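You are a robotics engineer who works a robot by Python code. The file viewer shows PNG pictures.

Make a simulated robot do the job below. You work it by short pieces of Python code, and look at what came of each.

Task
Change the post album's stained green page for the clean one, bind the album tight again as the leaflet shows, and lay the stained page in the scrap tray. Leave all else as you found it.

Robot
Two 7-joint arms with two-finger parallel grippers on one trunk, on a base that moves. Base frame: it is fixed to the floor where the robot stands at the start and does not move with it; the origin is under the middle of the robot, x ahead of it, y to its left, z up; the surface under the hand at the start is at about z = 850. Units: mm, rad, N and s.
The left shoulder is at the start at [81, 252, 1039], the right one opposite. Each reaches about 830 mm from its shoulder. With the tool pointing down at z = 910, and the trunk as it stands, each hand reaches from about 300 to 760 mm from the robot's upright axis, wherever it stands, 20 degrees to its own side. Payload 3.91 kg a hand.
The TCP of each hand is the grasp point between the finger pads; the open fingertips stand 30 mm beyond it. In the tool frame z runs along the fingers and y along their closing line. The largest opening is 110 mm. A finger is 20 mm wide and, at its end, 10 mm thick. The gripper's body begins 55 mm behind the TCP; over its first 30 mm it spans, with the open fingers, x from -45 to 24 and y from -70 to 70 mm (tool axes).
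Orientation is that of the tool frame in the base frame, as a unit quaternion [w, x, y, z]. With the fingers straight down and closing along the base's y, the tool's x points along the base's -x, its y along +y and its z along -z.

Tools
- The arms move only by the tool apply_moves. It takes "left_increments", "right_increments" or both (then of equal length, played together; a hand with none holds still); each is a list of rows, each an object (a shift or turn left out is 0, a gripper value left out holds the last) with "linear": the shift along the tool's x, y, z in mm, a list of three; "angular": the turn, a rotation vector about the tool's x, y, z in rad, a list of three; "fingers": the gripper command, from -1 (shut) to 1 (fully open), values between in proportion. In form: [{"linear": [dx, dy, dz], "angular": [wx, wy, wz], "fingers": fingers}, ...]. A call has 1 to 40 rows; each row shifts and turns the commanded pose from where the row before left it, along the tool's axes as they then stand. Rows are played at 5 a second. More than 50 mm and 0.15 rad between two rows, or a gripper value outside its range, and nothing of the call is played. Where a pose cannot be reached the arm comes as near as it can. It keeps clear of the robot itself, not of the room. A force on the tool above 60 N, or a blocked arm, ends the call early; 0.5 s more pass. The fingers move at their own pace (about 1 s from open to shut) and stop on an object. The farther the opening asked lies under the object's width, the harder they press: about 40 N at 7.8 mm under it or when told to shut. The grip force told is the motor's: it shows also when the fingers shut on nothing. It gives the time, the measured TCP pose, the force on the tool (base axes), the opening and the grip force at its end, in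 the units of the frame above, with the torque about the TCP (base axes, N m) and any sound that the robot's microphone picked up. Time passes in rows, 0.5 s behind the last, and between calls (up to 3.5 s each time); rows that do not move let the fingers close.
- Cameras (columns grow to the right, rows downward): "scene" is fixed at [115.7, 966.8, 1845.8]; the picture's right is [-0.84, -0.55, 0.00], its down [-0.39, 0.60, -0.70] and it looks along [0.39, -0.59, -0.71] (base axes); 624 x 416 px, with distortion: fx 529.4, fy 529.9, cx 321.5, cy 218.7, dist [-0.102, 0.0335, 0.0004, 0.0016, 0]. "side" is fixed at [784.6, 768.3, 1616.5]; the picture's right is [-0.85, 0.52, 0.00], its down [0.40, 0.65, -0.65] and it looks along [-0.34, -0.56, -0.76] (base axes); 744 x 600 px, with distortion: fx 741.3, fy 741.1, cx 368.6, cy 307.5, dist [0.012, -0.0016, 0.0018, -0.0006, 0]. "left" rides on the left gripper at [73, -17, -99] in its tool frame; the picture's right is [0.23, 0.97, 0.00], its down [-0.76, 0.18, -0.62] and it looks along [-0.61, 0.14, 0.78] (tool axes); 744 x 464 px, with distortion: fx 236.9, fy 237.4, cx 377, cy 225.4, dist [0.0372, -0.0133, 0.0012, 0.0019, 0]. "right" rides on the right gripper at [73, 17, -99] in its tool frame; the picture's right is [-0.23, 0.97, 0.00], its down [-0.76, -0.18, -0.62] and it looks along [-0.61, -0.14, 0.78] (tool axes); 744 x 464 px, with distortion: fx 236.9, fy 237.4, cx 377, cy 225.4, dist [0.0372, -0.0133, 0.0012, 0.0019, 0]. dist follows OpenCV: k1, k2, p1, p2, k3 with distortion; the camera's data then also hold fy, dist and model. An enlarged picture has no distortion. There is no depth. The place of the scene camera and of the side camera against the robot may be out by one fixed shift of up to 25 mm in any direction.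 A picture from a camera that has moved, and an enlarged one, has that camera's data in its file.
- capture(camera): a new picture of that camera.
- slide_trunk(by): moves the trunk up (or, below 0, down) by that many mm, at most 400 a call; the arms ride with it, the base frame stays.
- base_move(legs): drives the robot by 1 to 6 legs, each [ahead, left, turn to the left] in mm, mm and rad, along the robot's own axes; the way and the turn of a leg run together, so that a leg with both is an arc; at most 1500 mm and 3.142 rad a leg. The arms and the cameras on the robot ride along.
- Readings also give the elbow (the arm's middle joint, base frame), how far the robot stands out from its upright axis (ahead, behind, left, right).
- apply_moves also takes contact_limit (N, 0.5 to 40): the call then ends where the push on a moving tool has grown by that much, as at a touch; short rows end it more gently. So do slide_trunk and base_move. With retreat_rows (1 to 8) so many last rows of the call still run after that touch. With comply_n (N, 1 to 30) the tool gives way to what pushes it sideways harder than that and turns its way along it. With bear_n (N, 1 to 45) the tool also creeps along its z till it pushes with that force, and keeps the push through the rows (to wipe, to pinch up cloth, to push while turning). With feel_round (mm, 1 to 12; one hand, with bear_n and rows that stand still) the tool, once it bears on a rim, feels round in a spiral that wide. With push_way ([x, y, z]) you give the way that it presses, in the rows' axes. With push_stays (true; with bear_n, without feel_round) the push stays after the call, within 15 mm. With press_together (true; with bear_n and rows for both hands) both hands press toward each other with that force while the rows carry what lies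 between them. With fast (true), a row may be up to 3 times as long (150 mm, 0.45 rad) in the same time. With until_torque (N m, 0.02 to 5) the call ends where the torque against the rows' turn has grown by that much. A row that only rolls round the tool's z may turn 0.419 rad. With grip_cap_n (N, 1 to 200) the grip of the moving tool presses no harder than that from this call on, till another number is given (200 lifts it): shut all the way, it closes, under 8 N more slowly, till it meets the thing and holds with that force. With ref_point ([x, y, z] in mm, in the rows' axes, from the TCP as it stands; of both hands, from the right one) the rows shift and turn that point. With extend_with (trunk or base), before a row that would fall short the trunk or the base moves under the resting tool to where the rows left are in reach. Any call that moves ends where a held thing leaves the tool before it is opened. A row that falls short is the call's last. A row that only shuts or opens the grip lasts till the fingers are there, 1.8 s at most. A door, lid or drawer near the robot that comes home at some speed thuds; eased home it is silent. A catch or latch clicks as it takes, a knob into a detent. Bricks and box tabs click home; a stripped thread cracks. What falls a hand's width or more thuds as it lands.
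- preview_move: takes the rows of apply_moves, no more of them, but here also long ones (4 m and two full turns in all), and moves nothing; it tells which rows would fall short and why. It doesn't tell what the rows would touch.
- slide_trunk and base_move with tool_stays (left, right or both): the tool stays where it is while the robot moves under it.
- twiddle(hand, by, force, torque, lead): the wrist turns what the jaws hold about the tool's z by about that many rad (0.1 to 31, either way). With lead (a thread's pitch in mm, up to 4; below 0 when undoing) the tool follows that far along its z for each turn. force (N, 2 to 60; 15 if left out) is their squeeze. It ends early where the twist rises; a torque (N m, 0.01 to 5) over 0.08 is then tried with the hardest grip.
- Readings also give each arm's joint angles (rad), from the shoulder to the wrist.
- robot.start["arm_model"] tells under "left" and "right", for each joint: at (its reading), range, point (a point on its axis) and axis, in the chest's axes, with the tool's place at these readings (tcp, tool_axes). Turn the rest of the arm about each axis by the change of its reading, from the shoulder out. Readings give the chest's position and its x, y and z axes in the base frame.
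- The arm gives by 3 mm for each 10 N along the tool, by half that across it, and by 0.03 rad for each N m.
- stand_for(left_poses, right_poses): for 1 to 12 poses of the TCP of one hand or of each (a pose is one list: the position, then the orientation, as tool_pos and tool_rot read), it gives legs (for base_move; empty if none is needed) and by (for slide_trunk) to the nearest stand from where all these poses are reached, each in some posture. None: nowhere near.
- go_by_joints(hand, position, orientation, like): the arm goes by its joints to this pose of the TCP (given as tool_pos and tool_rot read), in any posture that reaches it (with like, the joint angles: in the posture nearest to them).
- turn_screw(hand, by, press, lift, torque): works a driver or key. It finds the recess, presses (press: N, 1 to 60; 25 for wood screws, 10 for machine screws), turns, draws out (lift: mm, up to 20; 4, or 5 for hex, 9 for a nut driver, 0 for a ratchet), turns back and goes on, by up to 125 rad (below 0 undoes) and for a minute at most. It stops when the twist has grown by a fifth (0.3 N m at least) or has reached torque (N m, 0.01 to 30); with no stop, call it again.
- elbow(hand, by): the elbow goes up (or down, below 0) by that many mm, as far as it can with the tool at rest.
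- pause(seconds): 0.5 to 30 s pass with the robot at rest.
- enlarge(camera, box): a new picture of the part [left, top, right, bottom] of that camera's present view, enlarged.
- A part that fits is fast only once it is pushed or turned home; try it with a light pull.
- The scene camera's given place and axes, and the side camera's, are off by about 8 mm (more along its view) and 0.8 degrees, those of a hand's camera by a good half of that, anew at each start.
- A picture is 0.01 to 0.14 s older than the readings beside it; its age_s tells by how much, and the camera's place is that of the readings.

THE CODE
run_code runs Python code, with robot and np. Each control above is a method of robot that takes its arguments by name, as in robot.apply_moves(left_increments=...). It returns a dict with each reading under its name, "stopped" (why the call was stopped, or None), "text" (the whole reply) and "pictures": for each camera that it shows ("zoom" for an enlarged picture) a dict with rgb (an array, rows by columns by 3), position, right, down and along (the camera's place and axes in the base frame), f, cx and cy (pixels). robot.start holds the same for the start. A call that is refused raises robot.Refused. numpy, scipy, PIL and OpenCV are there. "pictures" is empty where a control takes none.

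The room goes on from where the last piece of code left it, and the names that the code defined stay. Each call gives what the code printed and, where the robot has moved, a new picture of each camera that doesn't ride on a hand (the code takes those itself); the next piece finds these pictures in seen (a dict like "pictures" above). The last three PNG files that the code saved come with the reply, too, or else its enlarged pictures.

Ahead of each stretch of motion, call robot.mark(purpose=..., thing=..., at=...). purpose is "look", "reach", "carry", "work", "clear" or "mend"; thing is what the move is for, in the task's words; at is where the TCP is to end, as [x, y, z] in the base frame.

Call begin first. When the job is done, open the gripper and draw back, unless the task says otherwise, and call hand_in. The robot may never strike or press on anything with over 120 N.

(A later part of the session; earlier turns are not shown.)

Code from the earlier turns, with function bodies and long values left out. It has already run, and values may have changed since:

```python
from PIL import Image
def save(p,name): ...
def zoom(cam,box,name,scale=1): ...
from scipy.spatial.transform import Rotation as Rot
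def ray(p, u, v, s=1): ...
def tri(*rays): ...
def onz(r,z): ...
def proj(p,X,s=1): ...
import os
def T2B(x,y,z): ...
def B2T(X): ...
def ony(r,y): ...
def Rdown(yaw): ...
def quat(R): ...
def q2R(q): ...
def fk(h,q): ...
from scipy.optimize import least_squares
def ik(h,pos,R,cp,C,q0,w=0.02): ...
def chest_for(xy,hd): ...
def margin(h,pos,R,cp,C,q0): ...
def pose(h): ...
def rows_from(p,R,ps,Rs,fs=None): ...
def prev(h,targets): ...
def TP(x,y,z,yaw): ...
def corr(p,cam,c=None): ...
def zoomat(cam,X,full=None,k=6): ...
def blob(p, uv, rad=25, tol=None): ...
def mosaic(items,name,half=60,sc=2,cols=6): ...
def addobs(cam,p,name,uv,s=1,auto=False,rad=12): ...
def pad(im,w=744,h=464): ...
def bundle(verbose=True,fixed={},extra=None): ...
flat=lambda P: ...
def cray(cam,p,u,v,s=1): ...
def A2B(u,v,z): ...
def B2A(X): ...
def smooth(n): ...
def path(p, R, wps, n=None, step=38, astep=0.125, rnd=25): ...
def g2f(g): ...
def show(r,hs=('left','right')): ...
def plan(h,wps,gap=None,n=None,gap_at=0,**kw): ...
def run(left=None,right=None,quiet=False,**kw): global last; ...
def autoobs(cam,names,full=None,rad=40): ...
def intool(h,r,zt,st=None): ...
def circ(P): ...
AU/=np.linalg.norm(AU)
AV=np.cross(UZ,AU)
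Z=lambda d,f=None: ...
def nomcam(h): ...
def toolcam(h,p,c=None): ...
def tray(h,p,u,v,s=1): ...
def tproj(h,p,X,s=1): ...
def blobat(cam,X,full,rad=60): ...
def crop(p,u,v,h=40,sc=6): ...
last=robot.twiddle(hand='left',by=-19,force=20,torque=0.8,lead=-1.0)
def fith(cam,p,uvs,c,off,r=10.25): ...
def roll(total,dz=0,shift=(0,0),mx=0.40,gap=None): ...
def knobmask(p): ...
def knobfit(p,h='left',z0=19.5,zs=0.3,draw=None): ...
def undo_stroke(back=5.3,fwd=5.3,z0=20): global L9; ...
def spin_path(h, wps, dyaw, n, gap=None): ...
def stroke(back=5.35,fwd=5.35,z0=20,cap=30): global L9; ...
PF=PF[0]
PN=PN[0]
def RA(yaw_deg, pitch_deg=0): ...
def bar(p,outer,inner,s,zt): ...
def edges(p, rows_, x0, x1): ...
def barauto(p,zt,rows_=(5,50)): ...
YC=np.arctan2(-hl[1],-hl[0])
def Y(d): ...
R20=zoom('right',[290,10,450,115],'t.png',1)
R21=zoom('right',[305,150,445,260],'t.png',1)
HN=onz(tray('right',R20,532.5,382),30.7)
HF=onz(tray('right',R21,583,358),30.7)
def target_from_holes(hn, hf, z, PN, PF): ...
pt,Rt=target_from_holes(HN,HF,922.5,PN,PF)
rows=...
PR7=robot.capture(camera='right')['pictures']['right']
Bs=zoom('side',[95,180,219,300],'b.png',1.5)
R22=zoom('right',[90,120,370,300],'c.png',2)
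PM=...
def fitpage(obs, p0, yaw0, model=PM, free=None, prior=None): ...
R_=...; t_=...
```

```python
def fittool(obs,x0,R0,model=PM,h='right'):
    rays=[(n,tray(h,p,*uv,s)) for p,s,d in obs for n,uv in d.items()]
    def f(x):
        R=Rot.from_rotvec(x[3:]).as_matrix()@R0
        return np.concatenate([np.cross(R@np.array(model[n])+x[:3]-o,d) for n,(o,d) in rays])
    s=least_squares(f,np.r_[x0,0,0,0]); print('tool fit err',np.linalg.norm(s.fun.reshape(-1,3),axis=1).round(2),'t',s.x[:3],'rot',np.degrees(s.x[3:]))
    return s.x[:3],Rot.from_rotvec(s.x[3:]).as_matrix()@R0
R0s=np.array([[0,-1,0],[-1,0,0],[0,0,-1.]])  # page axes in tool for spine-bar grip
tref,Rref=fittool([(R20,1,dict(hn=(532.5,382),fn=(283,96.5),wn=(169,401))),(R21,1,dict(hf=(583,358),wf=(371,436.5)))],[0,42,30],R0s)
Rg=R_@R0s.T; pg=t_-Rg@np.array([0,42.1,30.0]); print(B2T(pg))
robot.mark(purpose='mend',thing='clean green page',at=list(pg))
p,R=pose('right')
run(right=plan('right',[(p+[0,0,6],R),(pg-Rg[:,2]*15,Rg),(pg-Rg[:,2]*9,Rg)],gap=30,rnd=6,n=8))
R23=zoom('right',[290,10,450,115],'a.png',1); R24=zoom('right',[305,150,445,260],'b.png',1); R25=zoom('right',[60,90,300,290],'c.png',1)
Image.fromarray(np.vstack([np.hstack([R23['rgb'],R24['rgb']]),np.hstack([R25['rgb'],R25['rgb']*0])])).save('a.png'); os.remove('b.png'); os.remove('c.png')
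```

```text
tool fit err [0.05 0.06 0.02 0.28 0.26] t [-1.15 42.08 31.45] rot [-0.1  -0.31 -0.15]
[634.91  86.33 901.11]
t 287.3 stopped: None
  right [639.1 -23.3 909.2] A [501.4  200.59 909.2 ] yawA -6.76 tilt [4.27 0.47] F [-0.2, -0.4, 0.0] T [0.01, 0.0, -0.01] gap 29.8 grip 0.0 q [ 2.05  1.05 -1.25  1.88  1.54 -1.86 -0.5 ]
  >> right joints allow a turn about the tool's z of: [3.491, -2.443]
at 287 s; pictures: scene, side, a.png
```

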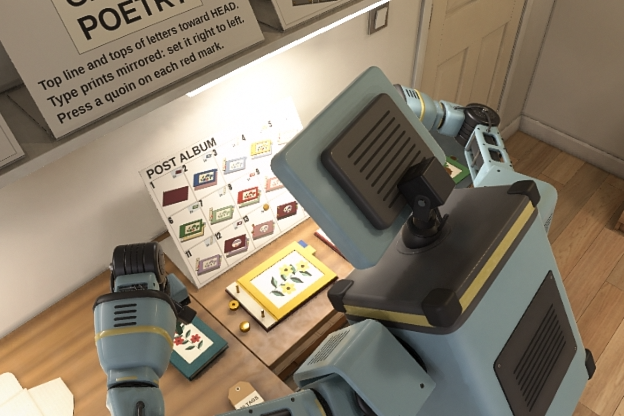

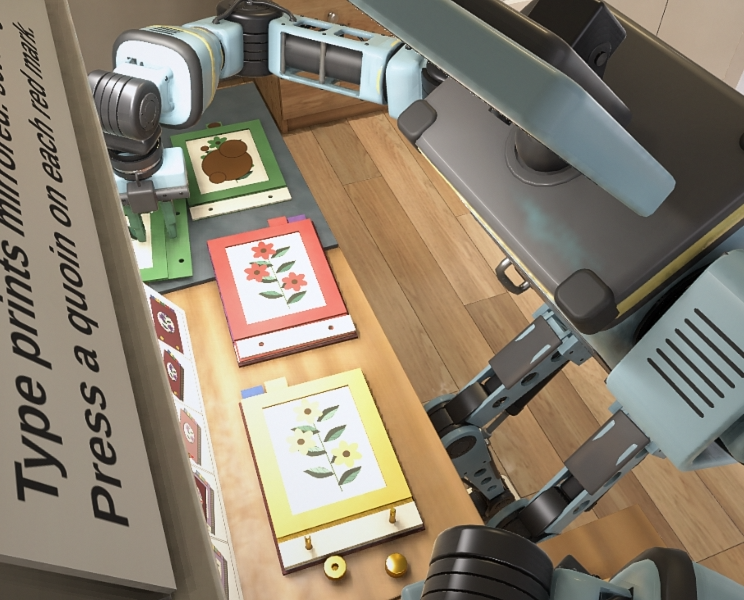

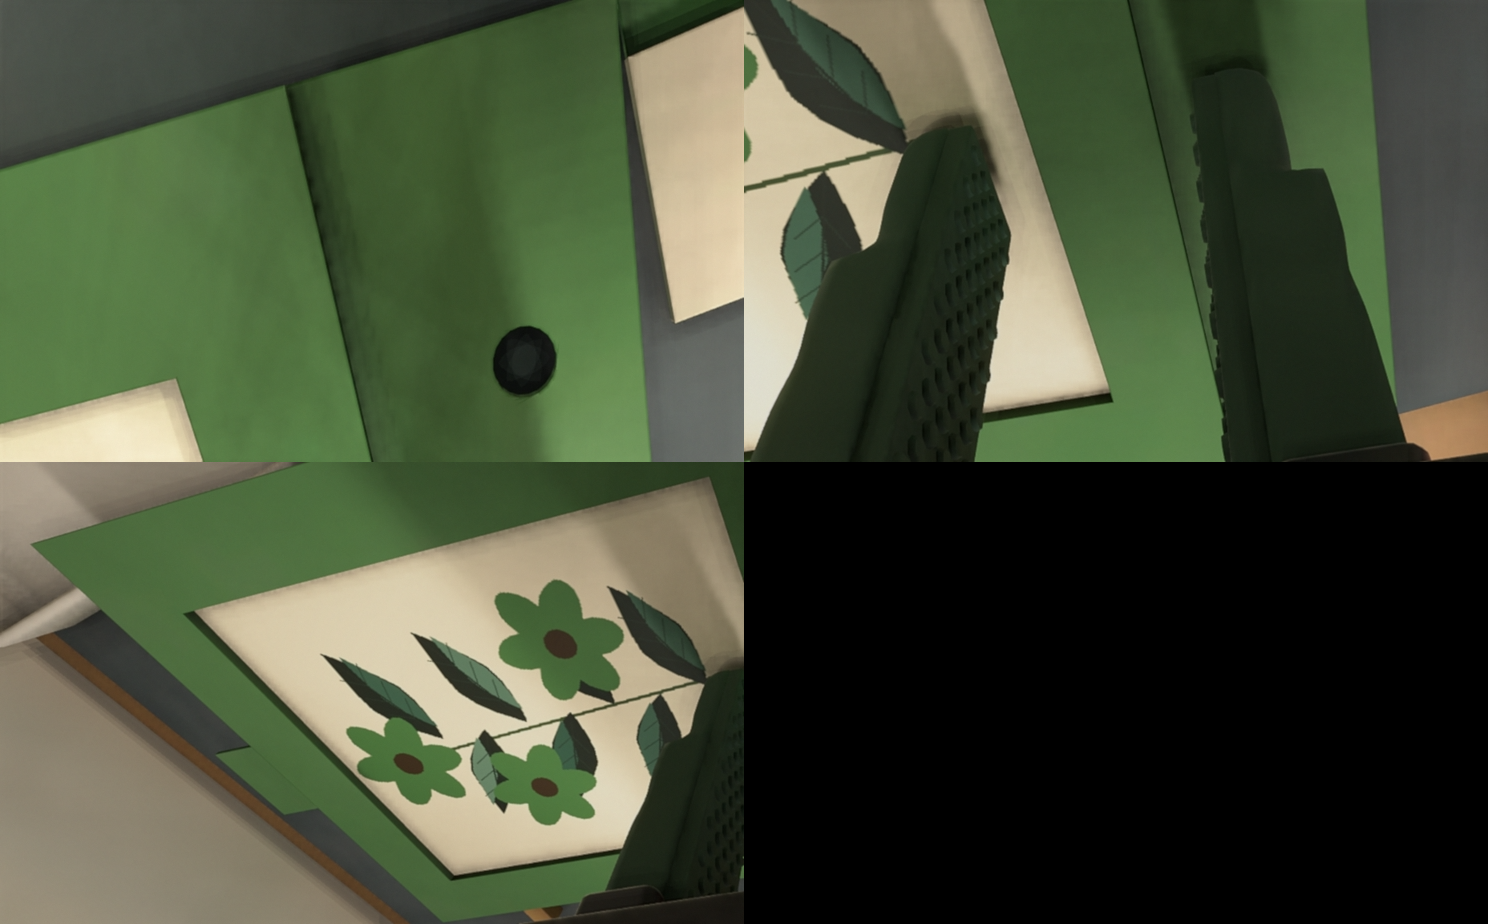

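```python
import inspect
print(PM)
print(pose('right'))
print(pg, Rg)
print(tref)
print('R0s' in globals())
```

```text
{'hn': (13.5, -45, 0), 'hf': (13.5, 45, 0), 'sn': (0, -74, 0), 'sf': (0, 74, 0), 'fn': (32.4, -74, 3), 'ff': (32.4, 74, 3), 'tn': (209.6, -74, 3), 'tf': (209.6, 74, 3), 'wn': (51.7, -52.4, 3), 'wf': (51.7, 52.4, 3), 'xn': (191, -52.4, 3), 'xf': (191, 52.4, 3)}
(array([639.1, -23.3, 909.2]), array([[-0.33, -0.94, -0.01],
       [-0.94,  0.33, -0.07],
       [ 0.07, -0.02, -1.  ]]))
[640.3  -24.12 901.11] [[-0.33 -0.94 -0.01]
 [-0.94  0.33 -0.07]
 [ 0.07 -0.01 -1.  ]]
[-1.15 42.08 31.45]
True
at 287 s; pictures: none, as the robot has not moved
```

```python
np.set_printoptions(precision=2,suppress=True)
print(R0s)
tt,Rt=fittool([(R23,1,{'hn':(524.5,360),'fn':(286,86),'wn':(176,379)}),(R24,1,{'wf':(369,402)}),(R25,1,{'wn':(710,16),'tn':(31,82),'xn':(183,152),'xf':(451,418),'tf':(443,460)})],[0,42,39],R0s)
for n,p in [('a',R23),('b',R24),('c',R25)]:
    Image.fromarray(p['rgb']).save(f'{n}.png')
```

```text
[[ 0. -1.  0.]
 [-1.  0.  0.]
 [ 0.  0. -1.]]
tool fit err [0.27 0.09 0.11 0.23 0.21 0.25 0.13 0.25 0.39] t [-0.46 41.69 38.83] rot [-0.06  0.72  0.18]
at 287 s; pictures: a.png, b.png, c.png
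```

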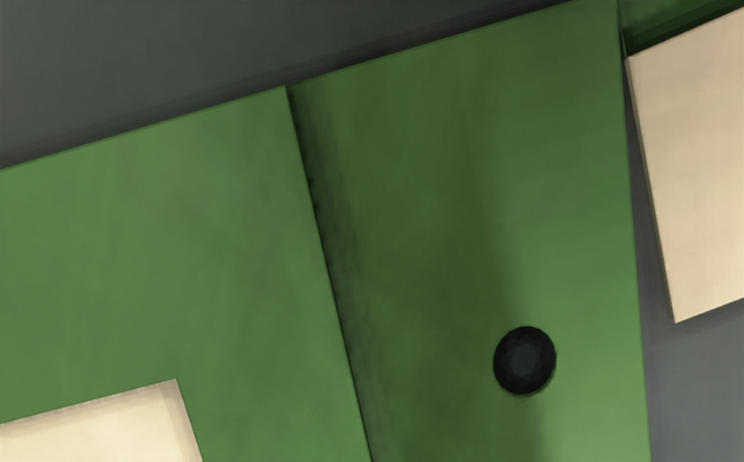

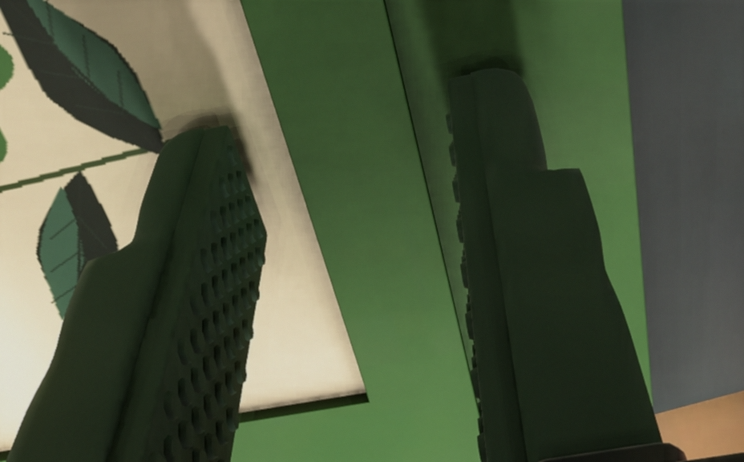

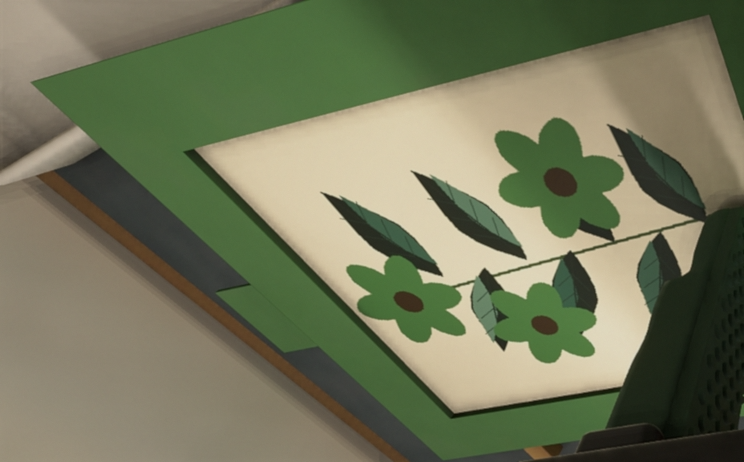

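```python
p,R=pose('right')
robot.mark(purpose='mend',thing='clean green page',at=(p+R@np.array([0,-0.4,7.1])).tolist())
rows=[{'linear':[0,-0.4,3.5],'angular':[0,np.radians(0.6),np.radians(0.15)]},Z(2.4),Z(1.2)]
r=run(right=rows,contact_limit=1.5)
R26=zoom('right',[290,10,450,115],'a.png'); R27=zoom('right',[305,150,445,260],'b.png'); R28=zoom('right',[40,60,330,240],'c.png')
```

```text
t 288.2 stopped: None
  right [639.7 -21.9 903.9] A [499.9  200.87 903.9 ] yawA -6.84 tilt [4.54 0.07] F [-0.1, 0.3, 0.6] T [-0.03, 0.04, -0.06] gap 29.8 grip 0.0 q [ 2.04  1.04 -1.26  1.87  1.53 -1.85 -0.5 ]
  >> right joints allow a turn about the tool's z of: [3.491, -2.443]
at 288 s; pictures: scene, side, a.png, b.png, c.png
```

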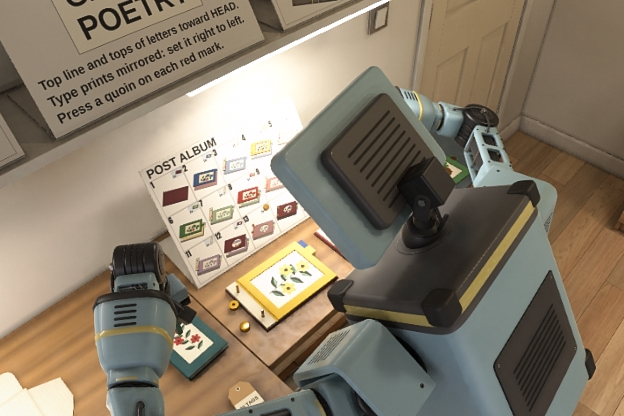

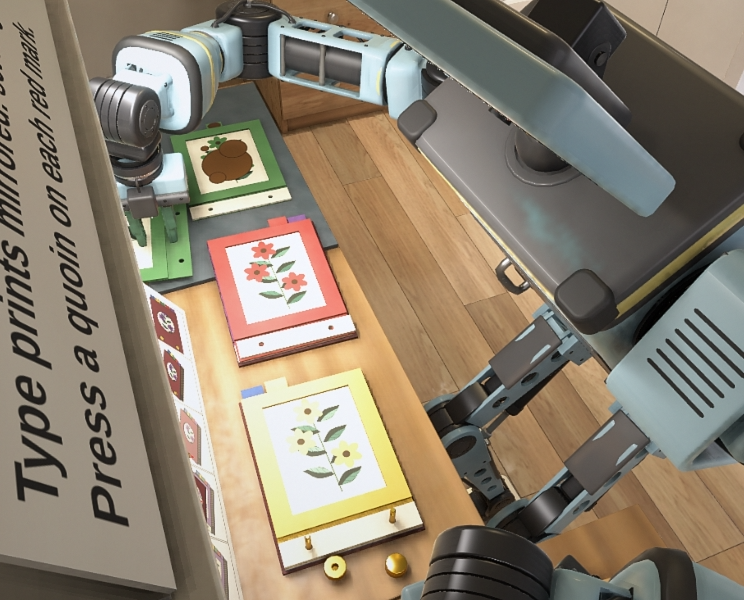

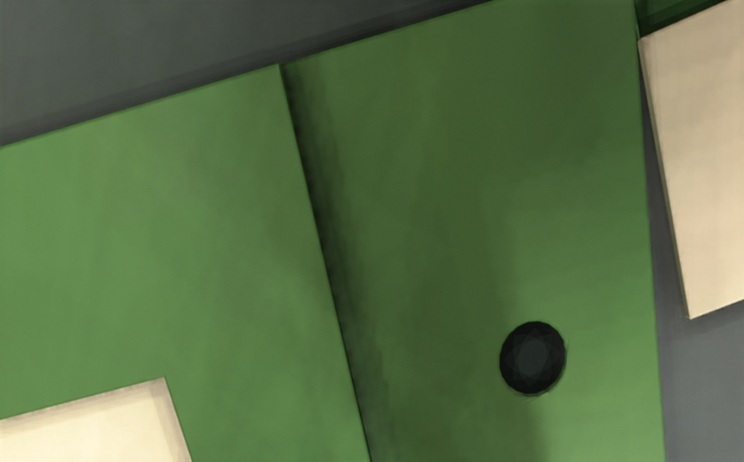

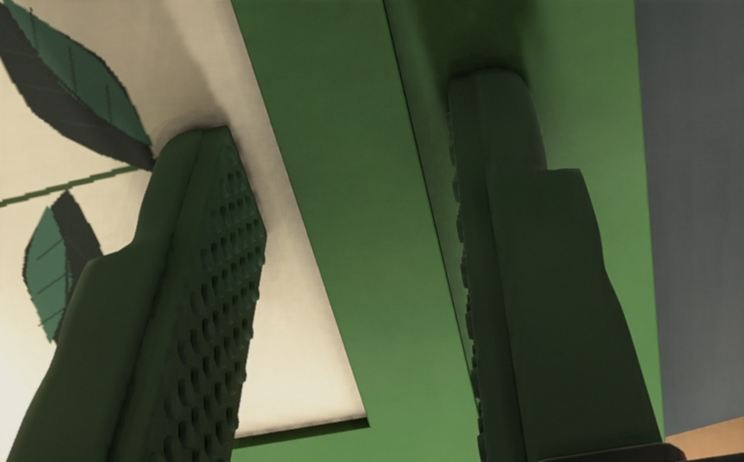

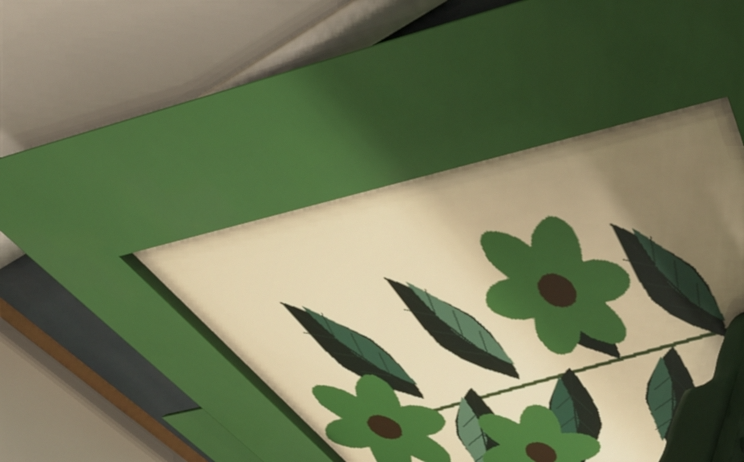

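```python
tt,Rt=fittool([(R26,1,{'hn':(533,357.5),'fn':(279,64),'wn':(163,378)}),(R27,1,{'wf':(371,427)}),(R28,1,{'wn':(727,98),'xn':(119,256)})],[0,42,32],R0s)
```

```text
tool fit err [0.14 0.16 0.   0.2  0.14 0.18] t [ 1.07 42.32 31.19] rot [0.18 0.27 0.04]
at 288 s; pictures: none, as the robot has not moved
```

```python
r=run(right=[{'fingers':-1}])
R29=zoom('right',[290,10,450,115],'a.png'); R30=zoom('right',[305,150,445,260],'b.png'); R31=zoom('right',[20,40,330,260],'c.png')
```

```text
t 288.8 stopped: None
  right [639.6 -21.6 904. ] A [499.63 200.7  904.  ] yawA -6.85 tilt [4.85 0.25] F [-0.4, 0.5, 1.1] T [-0.07, -0.03, 0.0] gap 17.8 grip 40.2 q [ 2.04  1.04 -1.26  1.88  1.52 -1.85 -0.5 ]
  >> right joints allow a turn about the tool's z of: [3.491, -2.443]
at 289 s; pictures: scene, side, a.png, b.png, c.png
```

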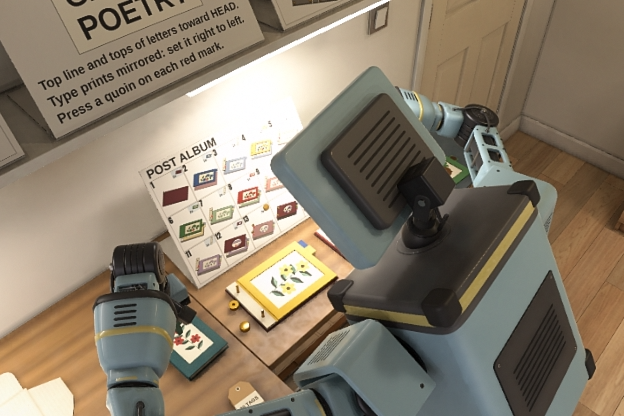

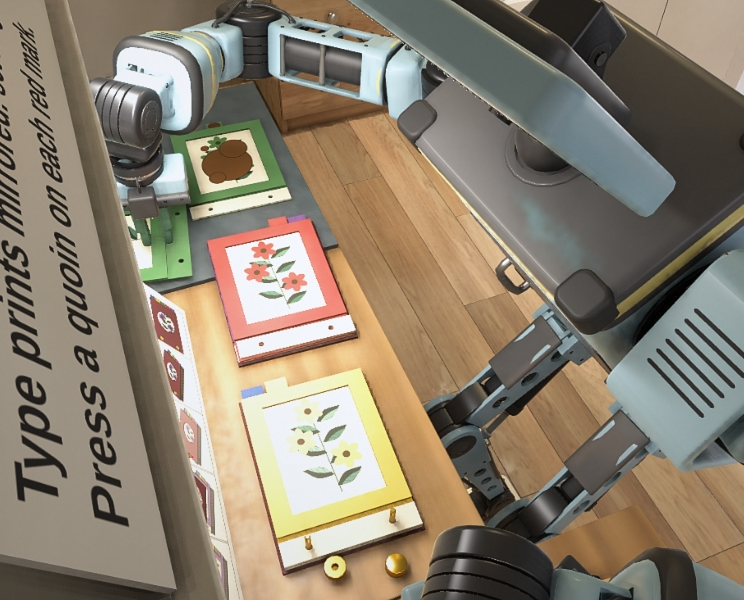

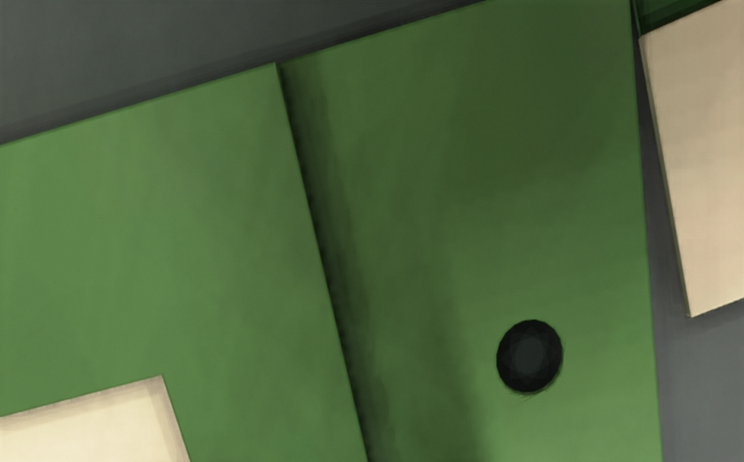

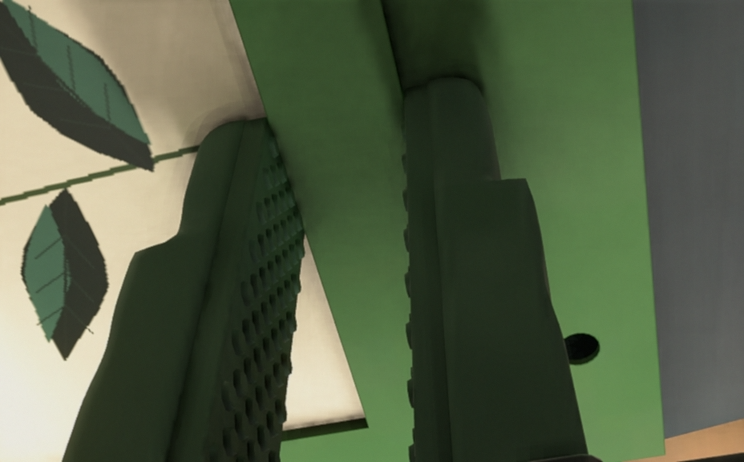

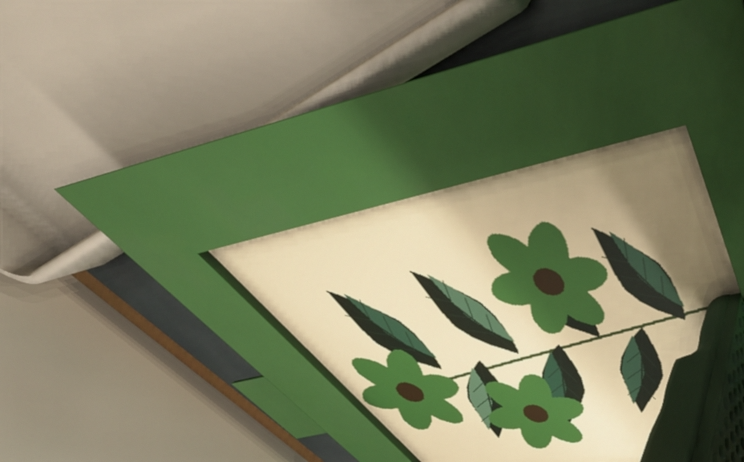

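```python
tt,Rt=fittool([(R29,1,{'hn':(530,356),'fn':(276,63),'wn':(162,376)}),(R30,1,{'wf':(369,428),'hf':(581,348)}),(R31,1,{'wn':(686,126),'xn':(198,252),'tn':(55,189)})],[0,42,32],R0s)
HN=Rt@np.array(PM['hn'])+tt; HF=Rt@np.array(PM['hf'])+tt; print(HN,HF)
p,R=pose('right'); print('T',B2T(p),'yaw rel YC',np.degrees(np.arctan2(R[1,0],R[0,0])-YC))
yaw_now=np.arctan2(R[1,0],R[0,0])
tp,tR=target_from_holes(HN,HF,922.5,PN,PF); print(B2A(tp),np.degrees(np.arctan2(tR[1,0],tR[0,0])-YC))
wps=[(np.r_[p[:2],913],Rdown(yaw_now)),(T2B(590,85,912),Y(-25)),(T2B(535,130,910),Y(-70)),(T2B(532,215,909),tR),(A2B(170,78,909),tR),(A2B(95,78,923),tR),(tp,tR)]
ps,Rs=path(p,R,wps)
cor=[(0,-74,0),(0,74,0),(225,74,0),(225,-74,0)]
for a,b in zip(ps,Rs):
    print(B2T(a).round(0),[B2T(a+b@(Rt@np.array(c)+tt)).round(0).tolist() for c in cor])
```

```text
tool fit err [0.15 0.24 0.06 0.12 0.24 0.14 0.44 0.21] t [ 1.24 42.14 31.23] rot [ 0.01 -0.23  0.02]
[46.24 28.65 31.41] [-43.76  28.63  31.05]
T [633.79  88.69 904.  ] yaw rel YC -9.470978013550507
[ 43.82  79.47 922.5 ] 267.0613788196785
[634.  89. 905.] [[580.0, 19.0, 879.0], [604.0, 165.0, 868.0], [826.0, 127.0, 871.0], [801.0, -18.0, 882.0]]
[634.  89. 908.] [[580.0, 20.0, 880.0], [605.0, 166.0, 874.0], [826.0, 128.0, 875.0], [801.0, -18.0, 882.0]]
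[630.  88. 911.] [[575.0, 21.0, 879.0], [601.0, 167.0, 880.0], [822.0, 128.0, 880.0], [797.0, -17.0, 879.0]]
[622.  88. 913.] [[563.0, 25.0, 881.0], [598.0, 168.0, 882.0], [817.0, 114.0, 882.0], [781.0, -29.0, 881.0]]
[608.  86. 912.] [[543.0, 29.0, 881.0], [592.0, 169.0, 881.0], [804.0, 96.0, 881.0], [756.0, -44.0, 881.0]]
[592.  87. 912.] [[522.0, 36.0, 881.0], [585.0, 170.0, 881.0], [789.0, 75.0, 881.0], [726.0, -59.0, 881.0]]
[582.  92. 912.] [[506.0, 50.0, 880.0], [585.0, 176.0, 881.0], [775.0, 56.0, 881.0], [697.0, -69.0, 880.0]]
[573.  99. 911.] [[493.0, 67.0, 880.0], [586.0, 182.0, 880.0], [761.0, 40.0, 880.0], [668.0, -75.0, 880.0]]
[565. 106. 911.] [[481.0, 84.0, 880.0], [588.0, 187.0, 880.0], [744.0, 25.0, 880.0], [638.0, -78.0, 880.0]]
[556. 113. 911.] [[471.0, 101.0, 879.0], [589.0, 190.0, 880.0], [724.0, 11.0, 880.0], [606.0, -79.0, 879.0]]
[548. 120. 910.] [[461.0, 118.0, 879.0], [589.0, 193.0, 880.0], [702.0, -2.0, 880.0], [574.0, -76.0, 879.0]]
[539. 127. 910.] [[454.0, 136.0, 879.0], [590.0, 194.0, 879.0], [678.0, -12.0, 879.0], [542.0, -71.0, 879.0]]
[535. 143. 910.] [[451.0, 163.0, 878.0], [593.0, 204.0, 879.0], [656.0, -12.0, 879.0], [513.0, -53.0, 878.0]]
[534. 169. 910.] [[453.0, 198.0, 878.0], [599.0, 222.0, 879.0], [635.0, 0.0, 879.0], [489.0, -24.0, 878.0]]
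[533. 195. 909.] [[456.0, 234.0, 878.0], [604.0, 240.0, 878.0], [613.0, 15.0, 878.0], [465.0, 9.0, 878.0]]
[532. 224. 909.] [[459.0, 270.0, 878.0], [607.0, 262.0, 878.0], [594.0, 37.0, 878.0], [447.0, 45.0, 878.0]]
[531. 260. 909.] [[458.0, 306.0, 877.0], [606.0, 298.0, 878.0], [594.0, 73.0, 878.0], [446.0, 81.0, 878.0]]
[530. 296. 909.] [[457.0, 343.0, 877.0], [605.0, 334.0, 878.0], [593.0, 110.0, 878.0], [445.0, 118.0, 878.0]]
[530. 333. 909.] [[457.0, 380.0, 877.0], [604.0, 371.0, 878.0], [592.0, 147.0, 878.0], [444.0, 155.0, 878.0]]
[529. 370. 909.] [[456.0, 416.0, 877.0], [604.0, 408.0, 878.0], [591.0, 184.0, 878.0], [443.0, 192.0, 878.0]]
[528. 407. 909.] [[455.0, 453.0, 878.0], [603.0, 445.0, 878.0], [591.0, 220.0, 878.0], [443.0, 229.0, 878.0]]
[529. 443. 913.] [[456.0, 490.0, 881.0], [604.0, 481.0, 882.0], [591.0, 257.0, 882.0], [443.0, 265.0, 881.0]]
[530. 476. 919.] [[457.0, 522.0, 887.0], [605.0, 514.0, 888.0], [593.0, 289.0, 888.0], [445.0, 297.0, 887.0]]
[532. 502. 922.] [[459.0, 549.0, 890.0], [607.0, 540.0, 891.0], [594.0, 316.0, 891.0], [446.0, 324.0, 890.0]]
[533. 523. 923.] [[460.0, 569.0, 891.0], [608.0, 561.0, 892.0], [596.0, 336.0, 892.0], [448.0, 345.0, 891.0]]
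[534. 538. 923.] [[462.0, 584.0, 891.0], [609.0, 576.0, 892.0], [597.0, 351.0, 892.0], [449.0, 360.0, 891.0]]
[535. 547. 923.] [[462.0, 593.0, 891.0], [610.0, 585.0, 892.0], [598.0, 360.0, 892.0], [450.0, 369.0, 891.0]]
[535. 550. 922.] [[463.0, 596.0, 891.0], [610.0, 588.0, 892.0], [598.0, 363.0, 892.0], [450.0, 372.0, 891.0]]
at 289 s; pictures: none, as the robot has not moved
```

```python
robot.mark(purpose='carry',thing='clean green page',at=tp.tolist())
rows=plan('right',wps)
print(len(rows))
r=run(right=rows)
R32=zoom('right',[290,10,450,115],'a.png'); R33=zoom('right',[305,150,445,260],'b.png')
```

```text
28
t 294.7 stopped: None
  right [620.1 446.7 921.3] A [ 47.17  78.35 921.3 ] yawA -90.22 tilt [-0.34 -0.04] F [0.1, -0.1, -0.4] T [0.05, -0.01, -0.03] gap 17.8 grip 39.9 q [ 2.23 -0.13 -1.42  1.41  1.62 -1.72  1.71]
  >> right joints allow a turn about the tool's z of: [1.222, -4.712]
at 295 s; pictures: scene, side, a.png, b.png
```

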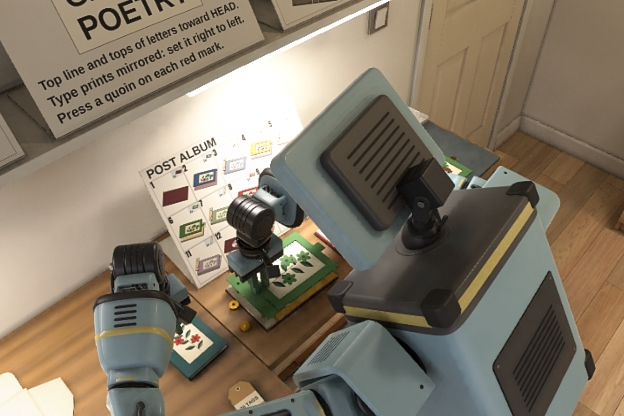

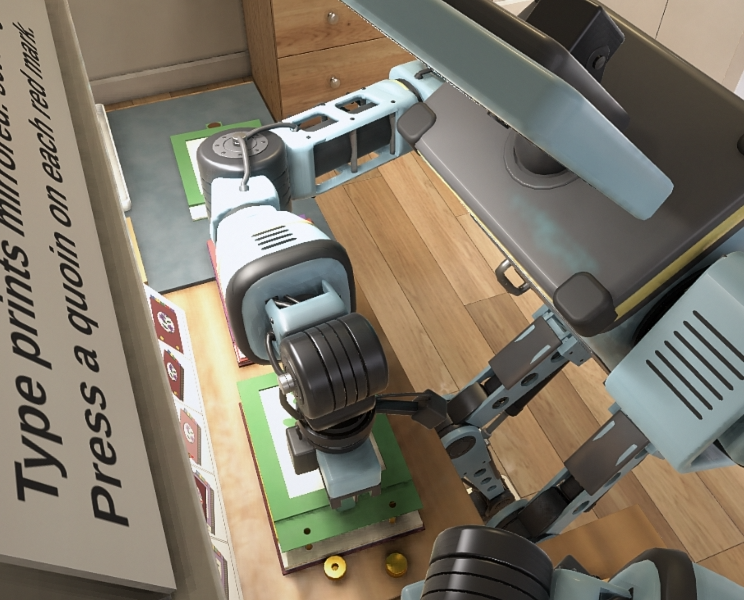

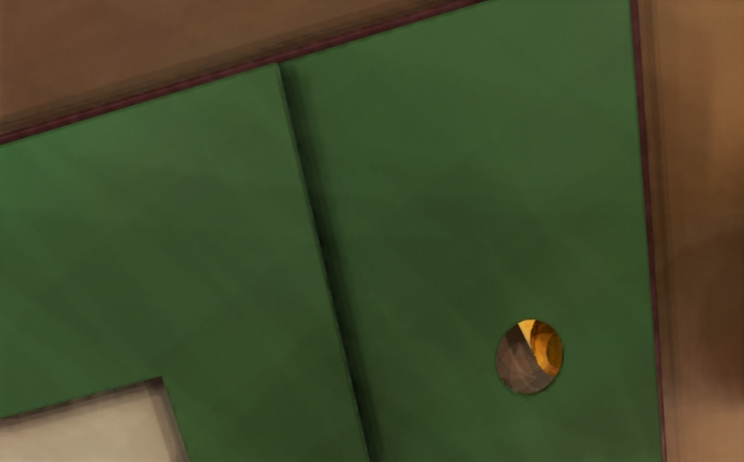

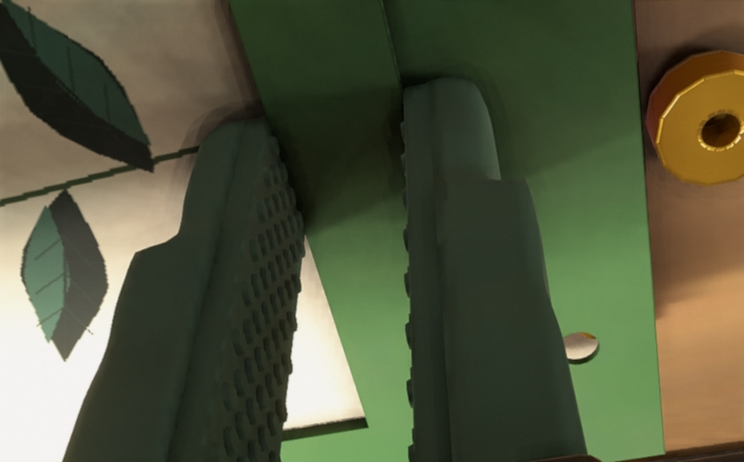

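```python
print(last['text'])
def crop(p,box,name,s=6):
    im=Image.fromarray(p['rgb']).crop(box); im=im.resize((im.width*s,im.height*s),Image.BICUBIC); im.save(name)
R34=zoom('right',[350,50,474,128],'a.png')
ys,xs=np.mgrid[0:1,0:1]
crop(R34,(260,160,400,280),'a.png',6)
S1=zoom('side',[270,470,434,580],'b.png')
L1=zoom('left',[230,100,500,270],'c.png')
```

```text
time: 294.7
left_tool_pos: [656.1, 674.9, 988.6]
left_tool_rot: [0.001, 0.111, 0.994, -0.002]
left_contact_force: [-0.3, 0.1, 0.9]
left_ft_torque: [0.01, 0.01, -0.01]
left_finger_gap: 32.2
left_grip_force: 0.0
left_joint angles: [-0.403, 1.993, 1.297, 1.918, 1.881, -1.731, 0.618]
left_elbow: [434.1, 881.5, 1120.4]
right_tool_pos: [620.1, 446.7, 921.3]
right_tool_rot: [0.0, 0.113, 0.994, 0.003]
right_contact_force: [0.1, -0.1, -0.4]
right_ft_torque: [0.05, -0.01, -0.03]
right_finger_gap: 17.8
right_grip_force: 39.9
right_joint angles: [2.227, -0.131, -1.419, 1.414, 1.616, -1.717, 1.705]
right_elbow: [561.9, 144.8, 1063.2]
right joints allow a turn about the tool's z of: [1.222, -4.712]
trunk travel left (down, up): [-301.0, 213.0]
robot x, y, heading: [171.0, 355.4, -0.076]
stands out: [512.0, 316.0, 616.0, 314.0]
chest position: [235.2, 351.5, 1046.9]
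chest axes: [[0.8294, -0.0634, -0.555], [0.0762, 0.9971, 0.0], [0.5534, -0.0423, 0.8319]]
at 295 s; pictures: a.png, b.png, c.png
```

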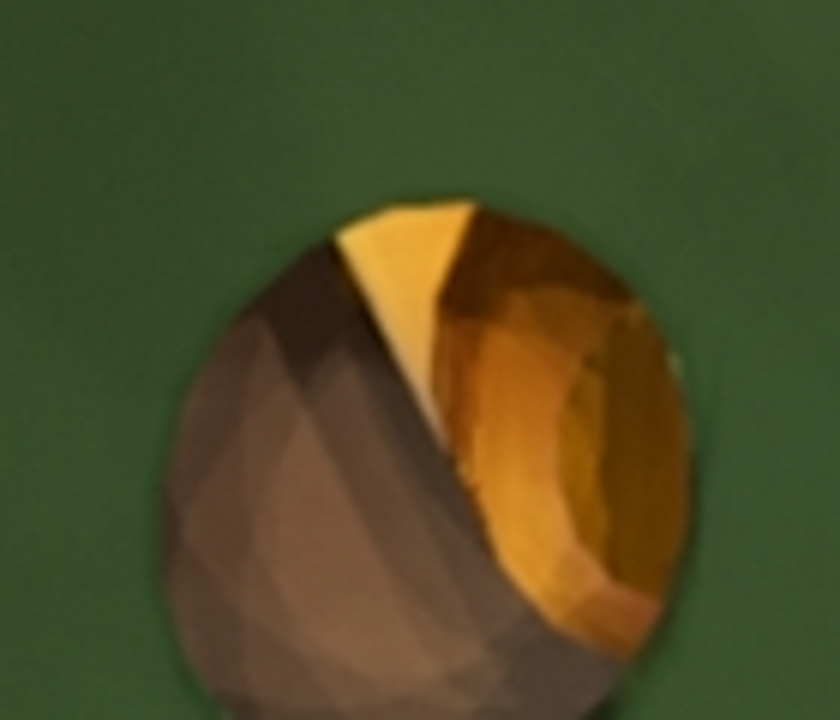

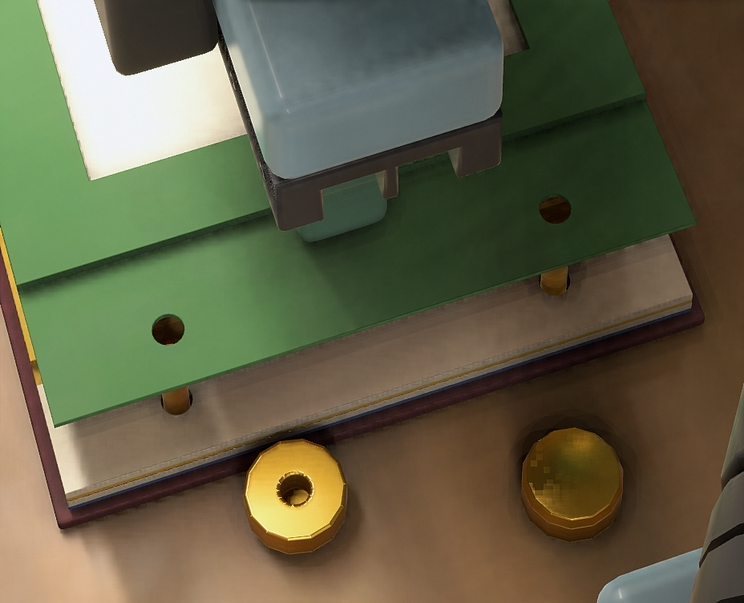

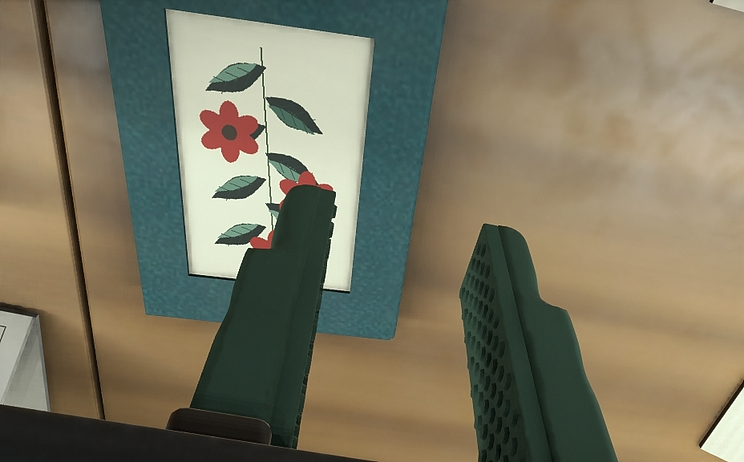

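```python
p,R=pose('right')
for zt in (33,34,35):
    print('post near in tool',onz(tray('right',R34,378.3,236.7),zt),'hole',onz(tray('right',R34,260+428/6,160+505/6),31.4))
print(HN,HF)
for z in (890,891,892):
    print(z,'side holes',B2A(onz(cray('side',S1,168,329),z)),B2A(onz(cray('side',S1,555,209),z)))
print('bases',B2A(onz(cray('side',S1,177,400),863.4)),B2A(onz(cray('side',S1,554,281),863.4)))
print(B2A(PF),B2A(PN))
C1=zoom('scene',[215,255,335,335],'a.png')
R35=zoom('right',[370,190,494,268],'b.png')
print(prev('right',[(p+AU*-4,R),(p+AU*-4+np.array([0,0,-27]),R)]))
```

```text
post near in tool [45.65 32.31 33.  ] hole [46.25 28.46 31.4 ]
post near in tool [45.47 32.4  34.  ] hole [46.25 28.46 31.4 ]
post near in tool [45.29 32.49 35.  ] hole [46.25 28.46 31.4 ]
[46.24 28.65 31.41] [-43.76  28.63  31.05]
890 side holes [ 20.1  122.42 890.  ] [ 19.45  32.44 890.  ]
891 side holes [ 19.66 122.49 891.  ] [ 19.01  32.63 891.  ]
892 side holes [ 19.21 122.55 892.  ] [ 18.57  32.82 892.  ]
bases [ 15.19 123.32 863.4 ] [ 14.62  33.62 863.4 ]
[ 15.43 123.26 887.05] [ 14.91  33.51 887.66]
every row is in reach
at 295 s; pictures: scene, side, a.png, b.png
```

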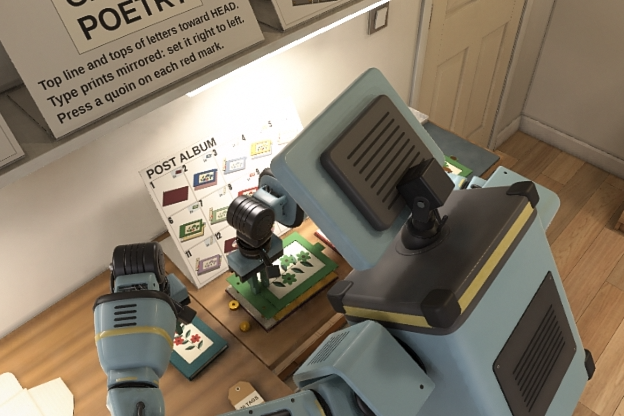

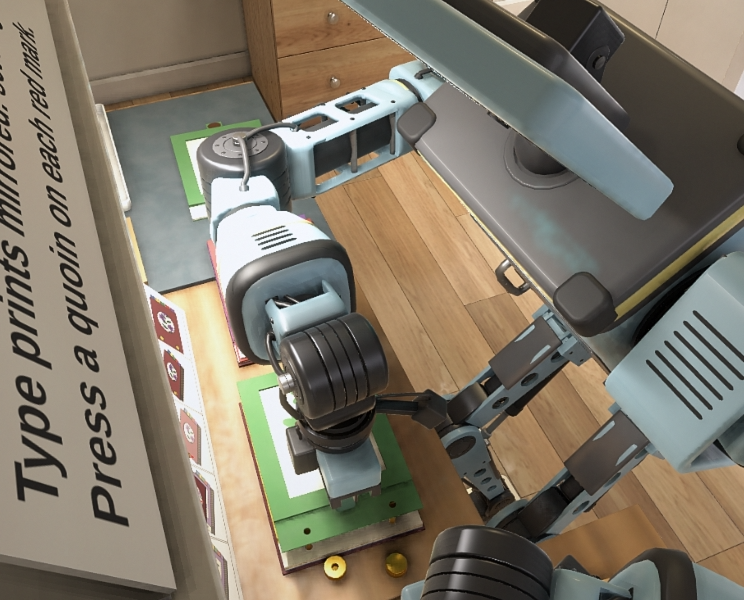

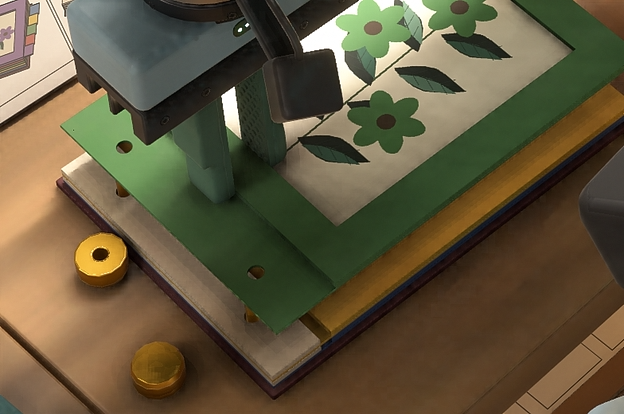

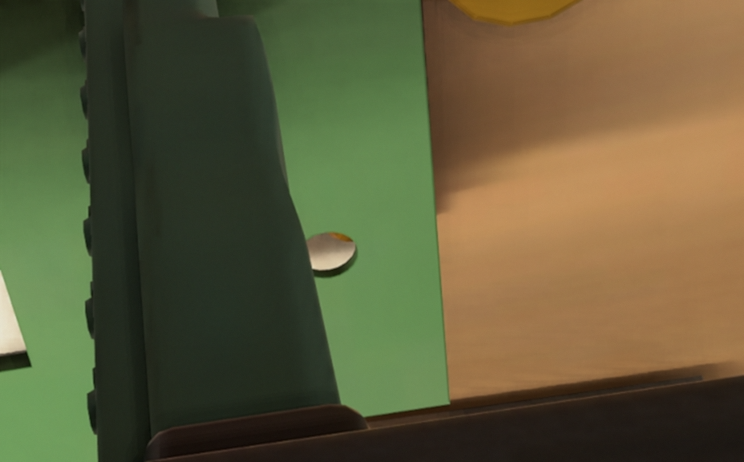

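```python
r=run(right=[{'linear':[-0.5,2.5,0]},{'linear':[-0.3,1.45,0.3]}])
R36=zoom('right',[350,50,474,128],'a.png'); crop(R36,(260,175,400,295),'a.png',6)
S1=zoom('side',[270,470,434,580],'b.png')
```

```text
t 295.4 stopped: None
  right [623.5 451.4 921.6] A [ 41.84  80.63 921.6 ] yawA -90.22 tilt [-0.34 -0.04] F [-0.2, 0.2, -1.1] T [0.05, 0.0, 0.02] gap 17.8 grip 40.0 q [ 2.23 -0.14 -1.42  1.39  1.61 -1.72  1.69]
  >> right joints allow a turn about the tool's z of: [1.222, -4.538]
at 295 s; pictures: scene, side, a.png, b.png
```

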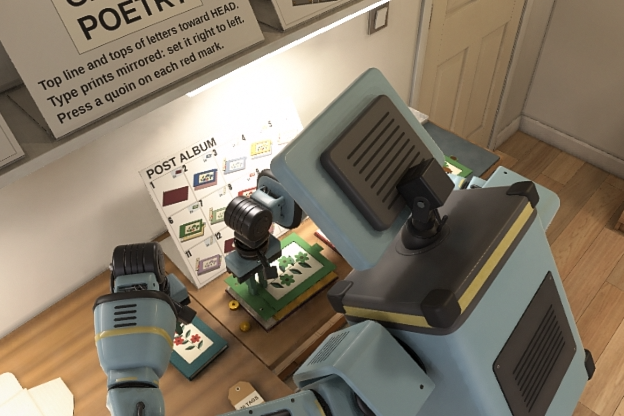

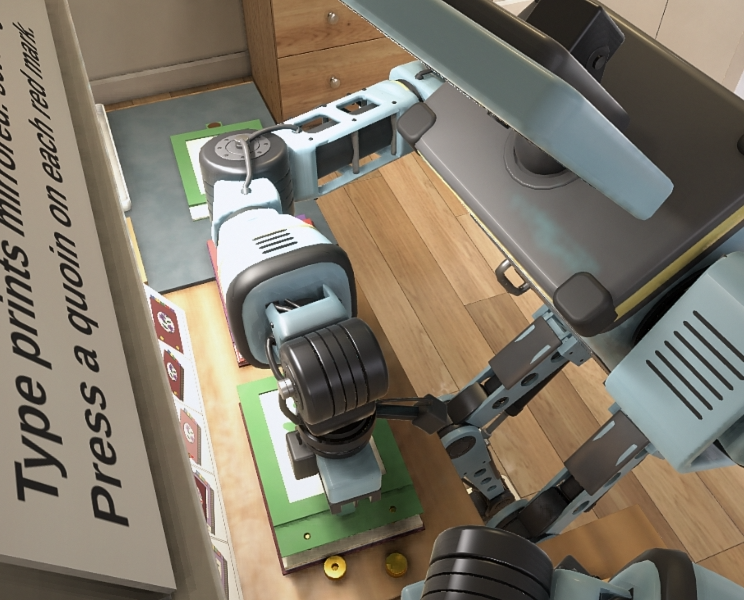

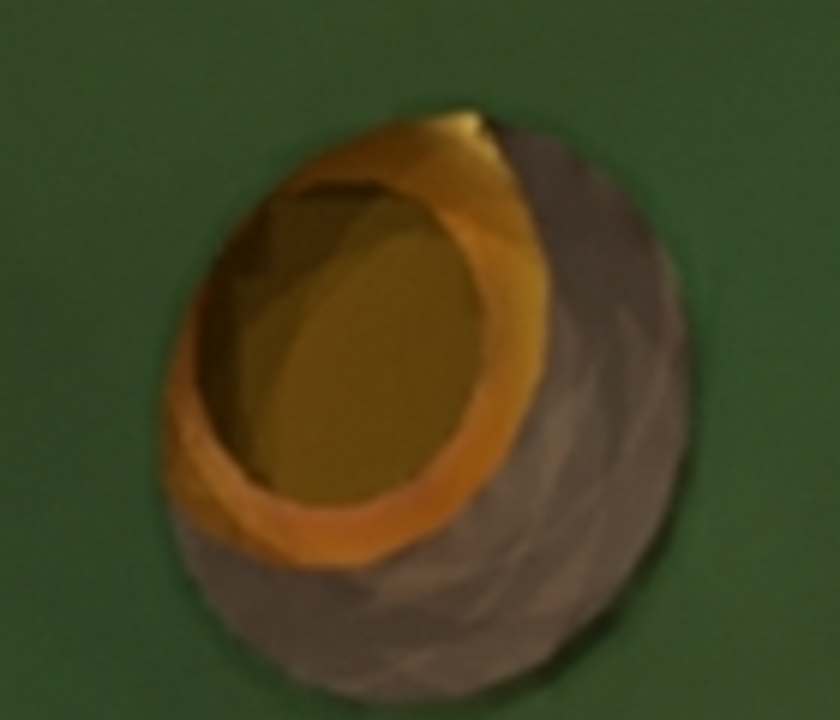

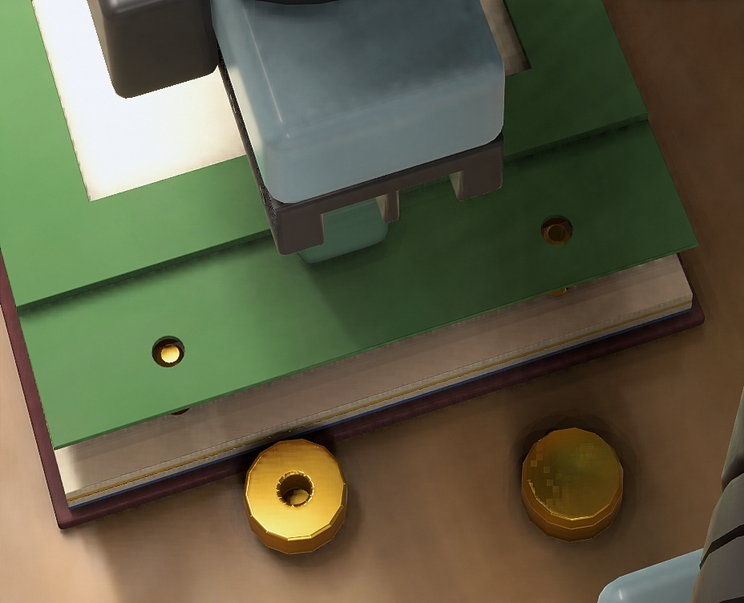

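```python
pn=onz(tray('right',R36,260+337/6,175+345/6),34); print(pn-HN)
d=(pn-HN)[:2]
print('side',B2A(onz(cray('side',S1,168.5,352),891.3)),B2A(onz(cray('side',S1,557,230),891.3)))
robot.mark(purpose='carry',thing='clean green page',at=A2B(43,80,894.6).tolist())
rows=[{'linear':[float(d[0])*0.8,float(d[1])*0.8,1.0]}]+[Z(2)]*3+[Z(4)]*4+[Z(2),Z(1.5),Z(1.0),Z(1.0)]
r=run(right=rows,contact_limit=3)
R36=zoom('right',[290,10,450,115],'a.png')
S1=zoom('side',[270,470,434,580],'b.png')
```

```text
[ 0.64 -1.1   2.59]
side [ 14.44 123.82 891.3 ] [ 14.01  33.99 891.3 ]
t 296.9 stopped: stopped in row 5 (right hand): the force on the tool changed by as much as was asked; the commanded pose now lies on the row's line, as far along as the tool got
  right [622.4 451.5 918.6] A [ 41.98  79.53 918.6 ] yawA -90.35 tilt [-0.34 -0.04] F [-0.6, -0.7, -0.7] T [-0.02, -0.03, 0.03] gap 17.8 grip 40.4 q [ 2.21 -0.14 -1.44  1.4   1.6  -1.7   1.69]
  >> right joints allow a turn about the tool's z of: [1.222, -4.538]
  >> stopped in row 5 (right hand): the force on the tool changed by as much as was asked; the commanded pose now lies on the row's line, as far along as the tool got
at 297 s; pictures: scene, side, a.png, b.png
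```

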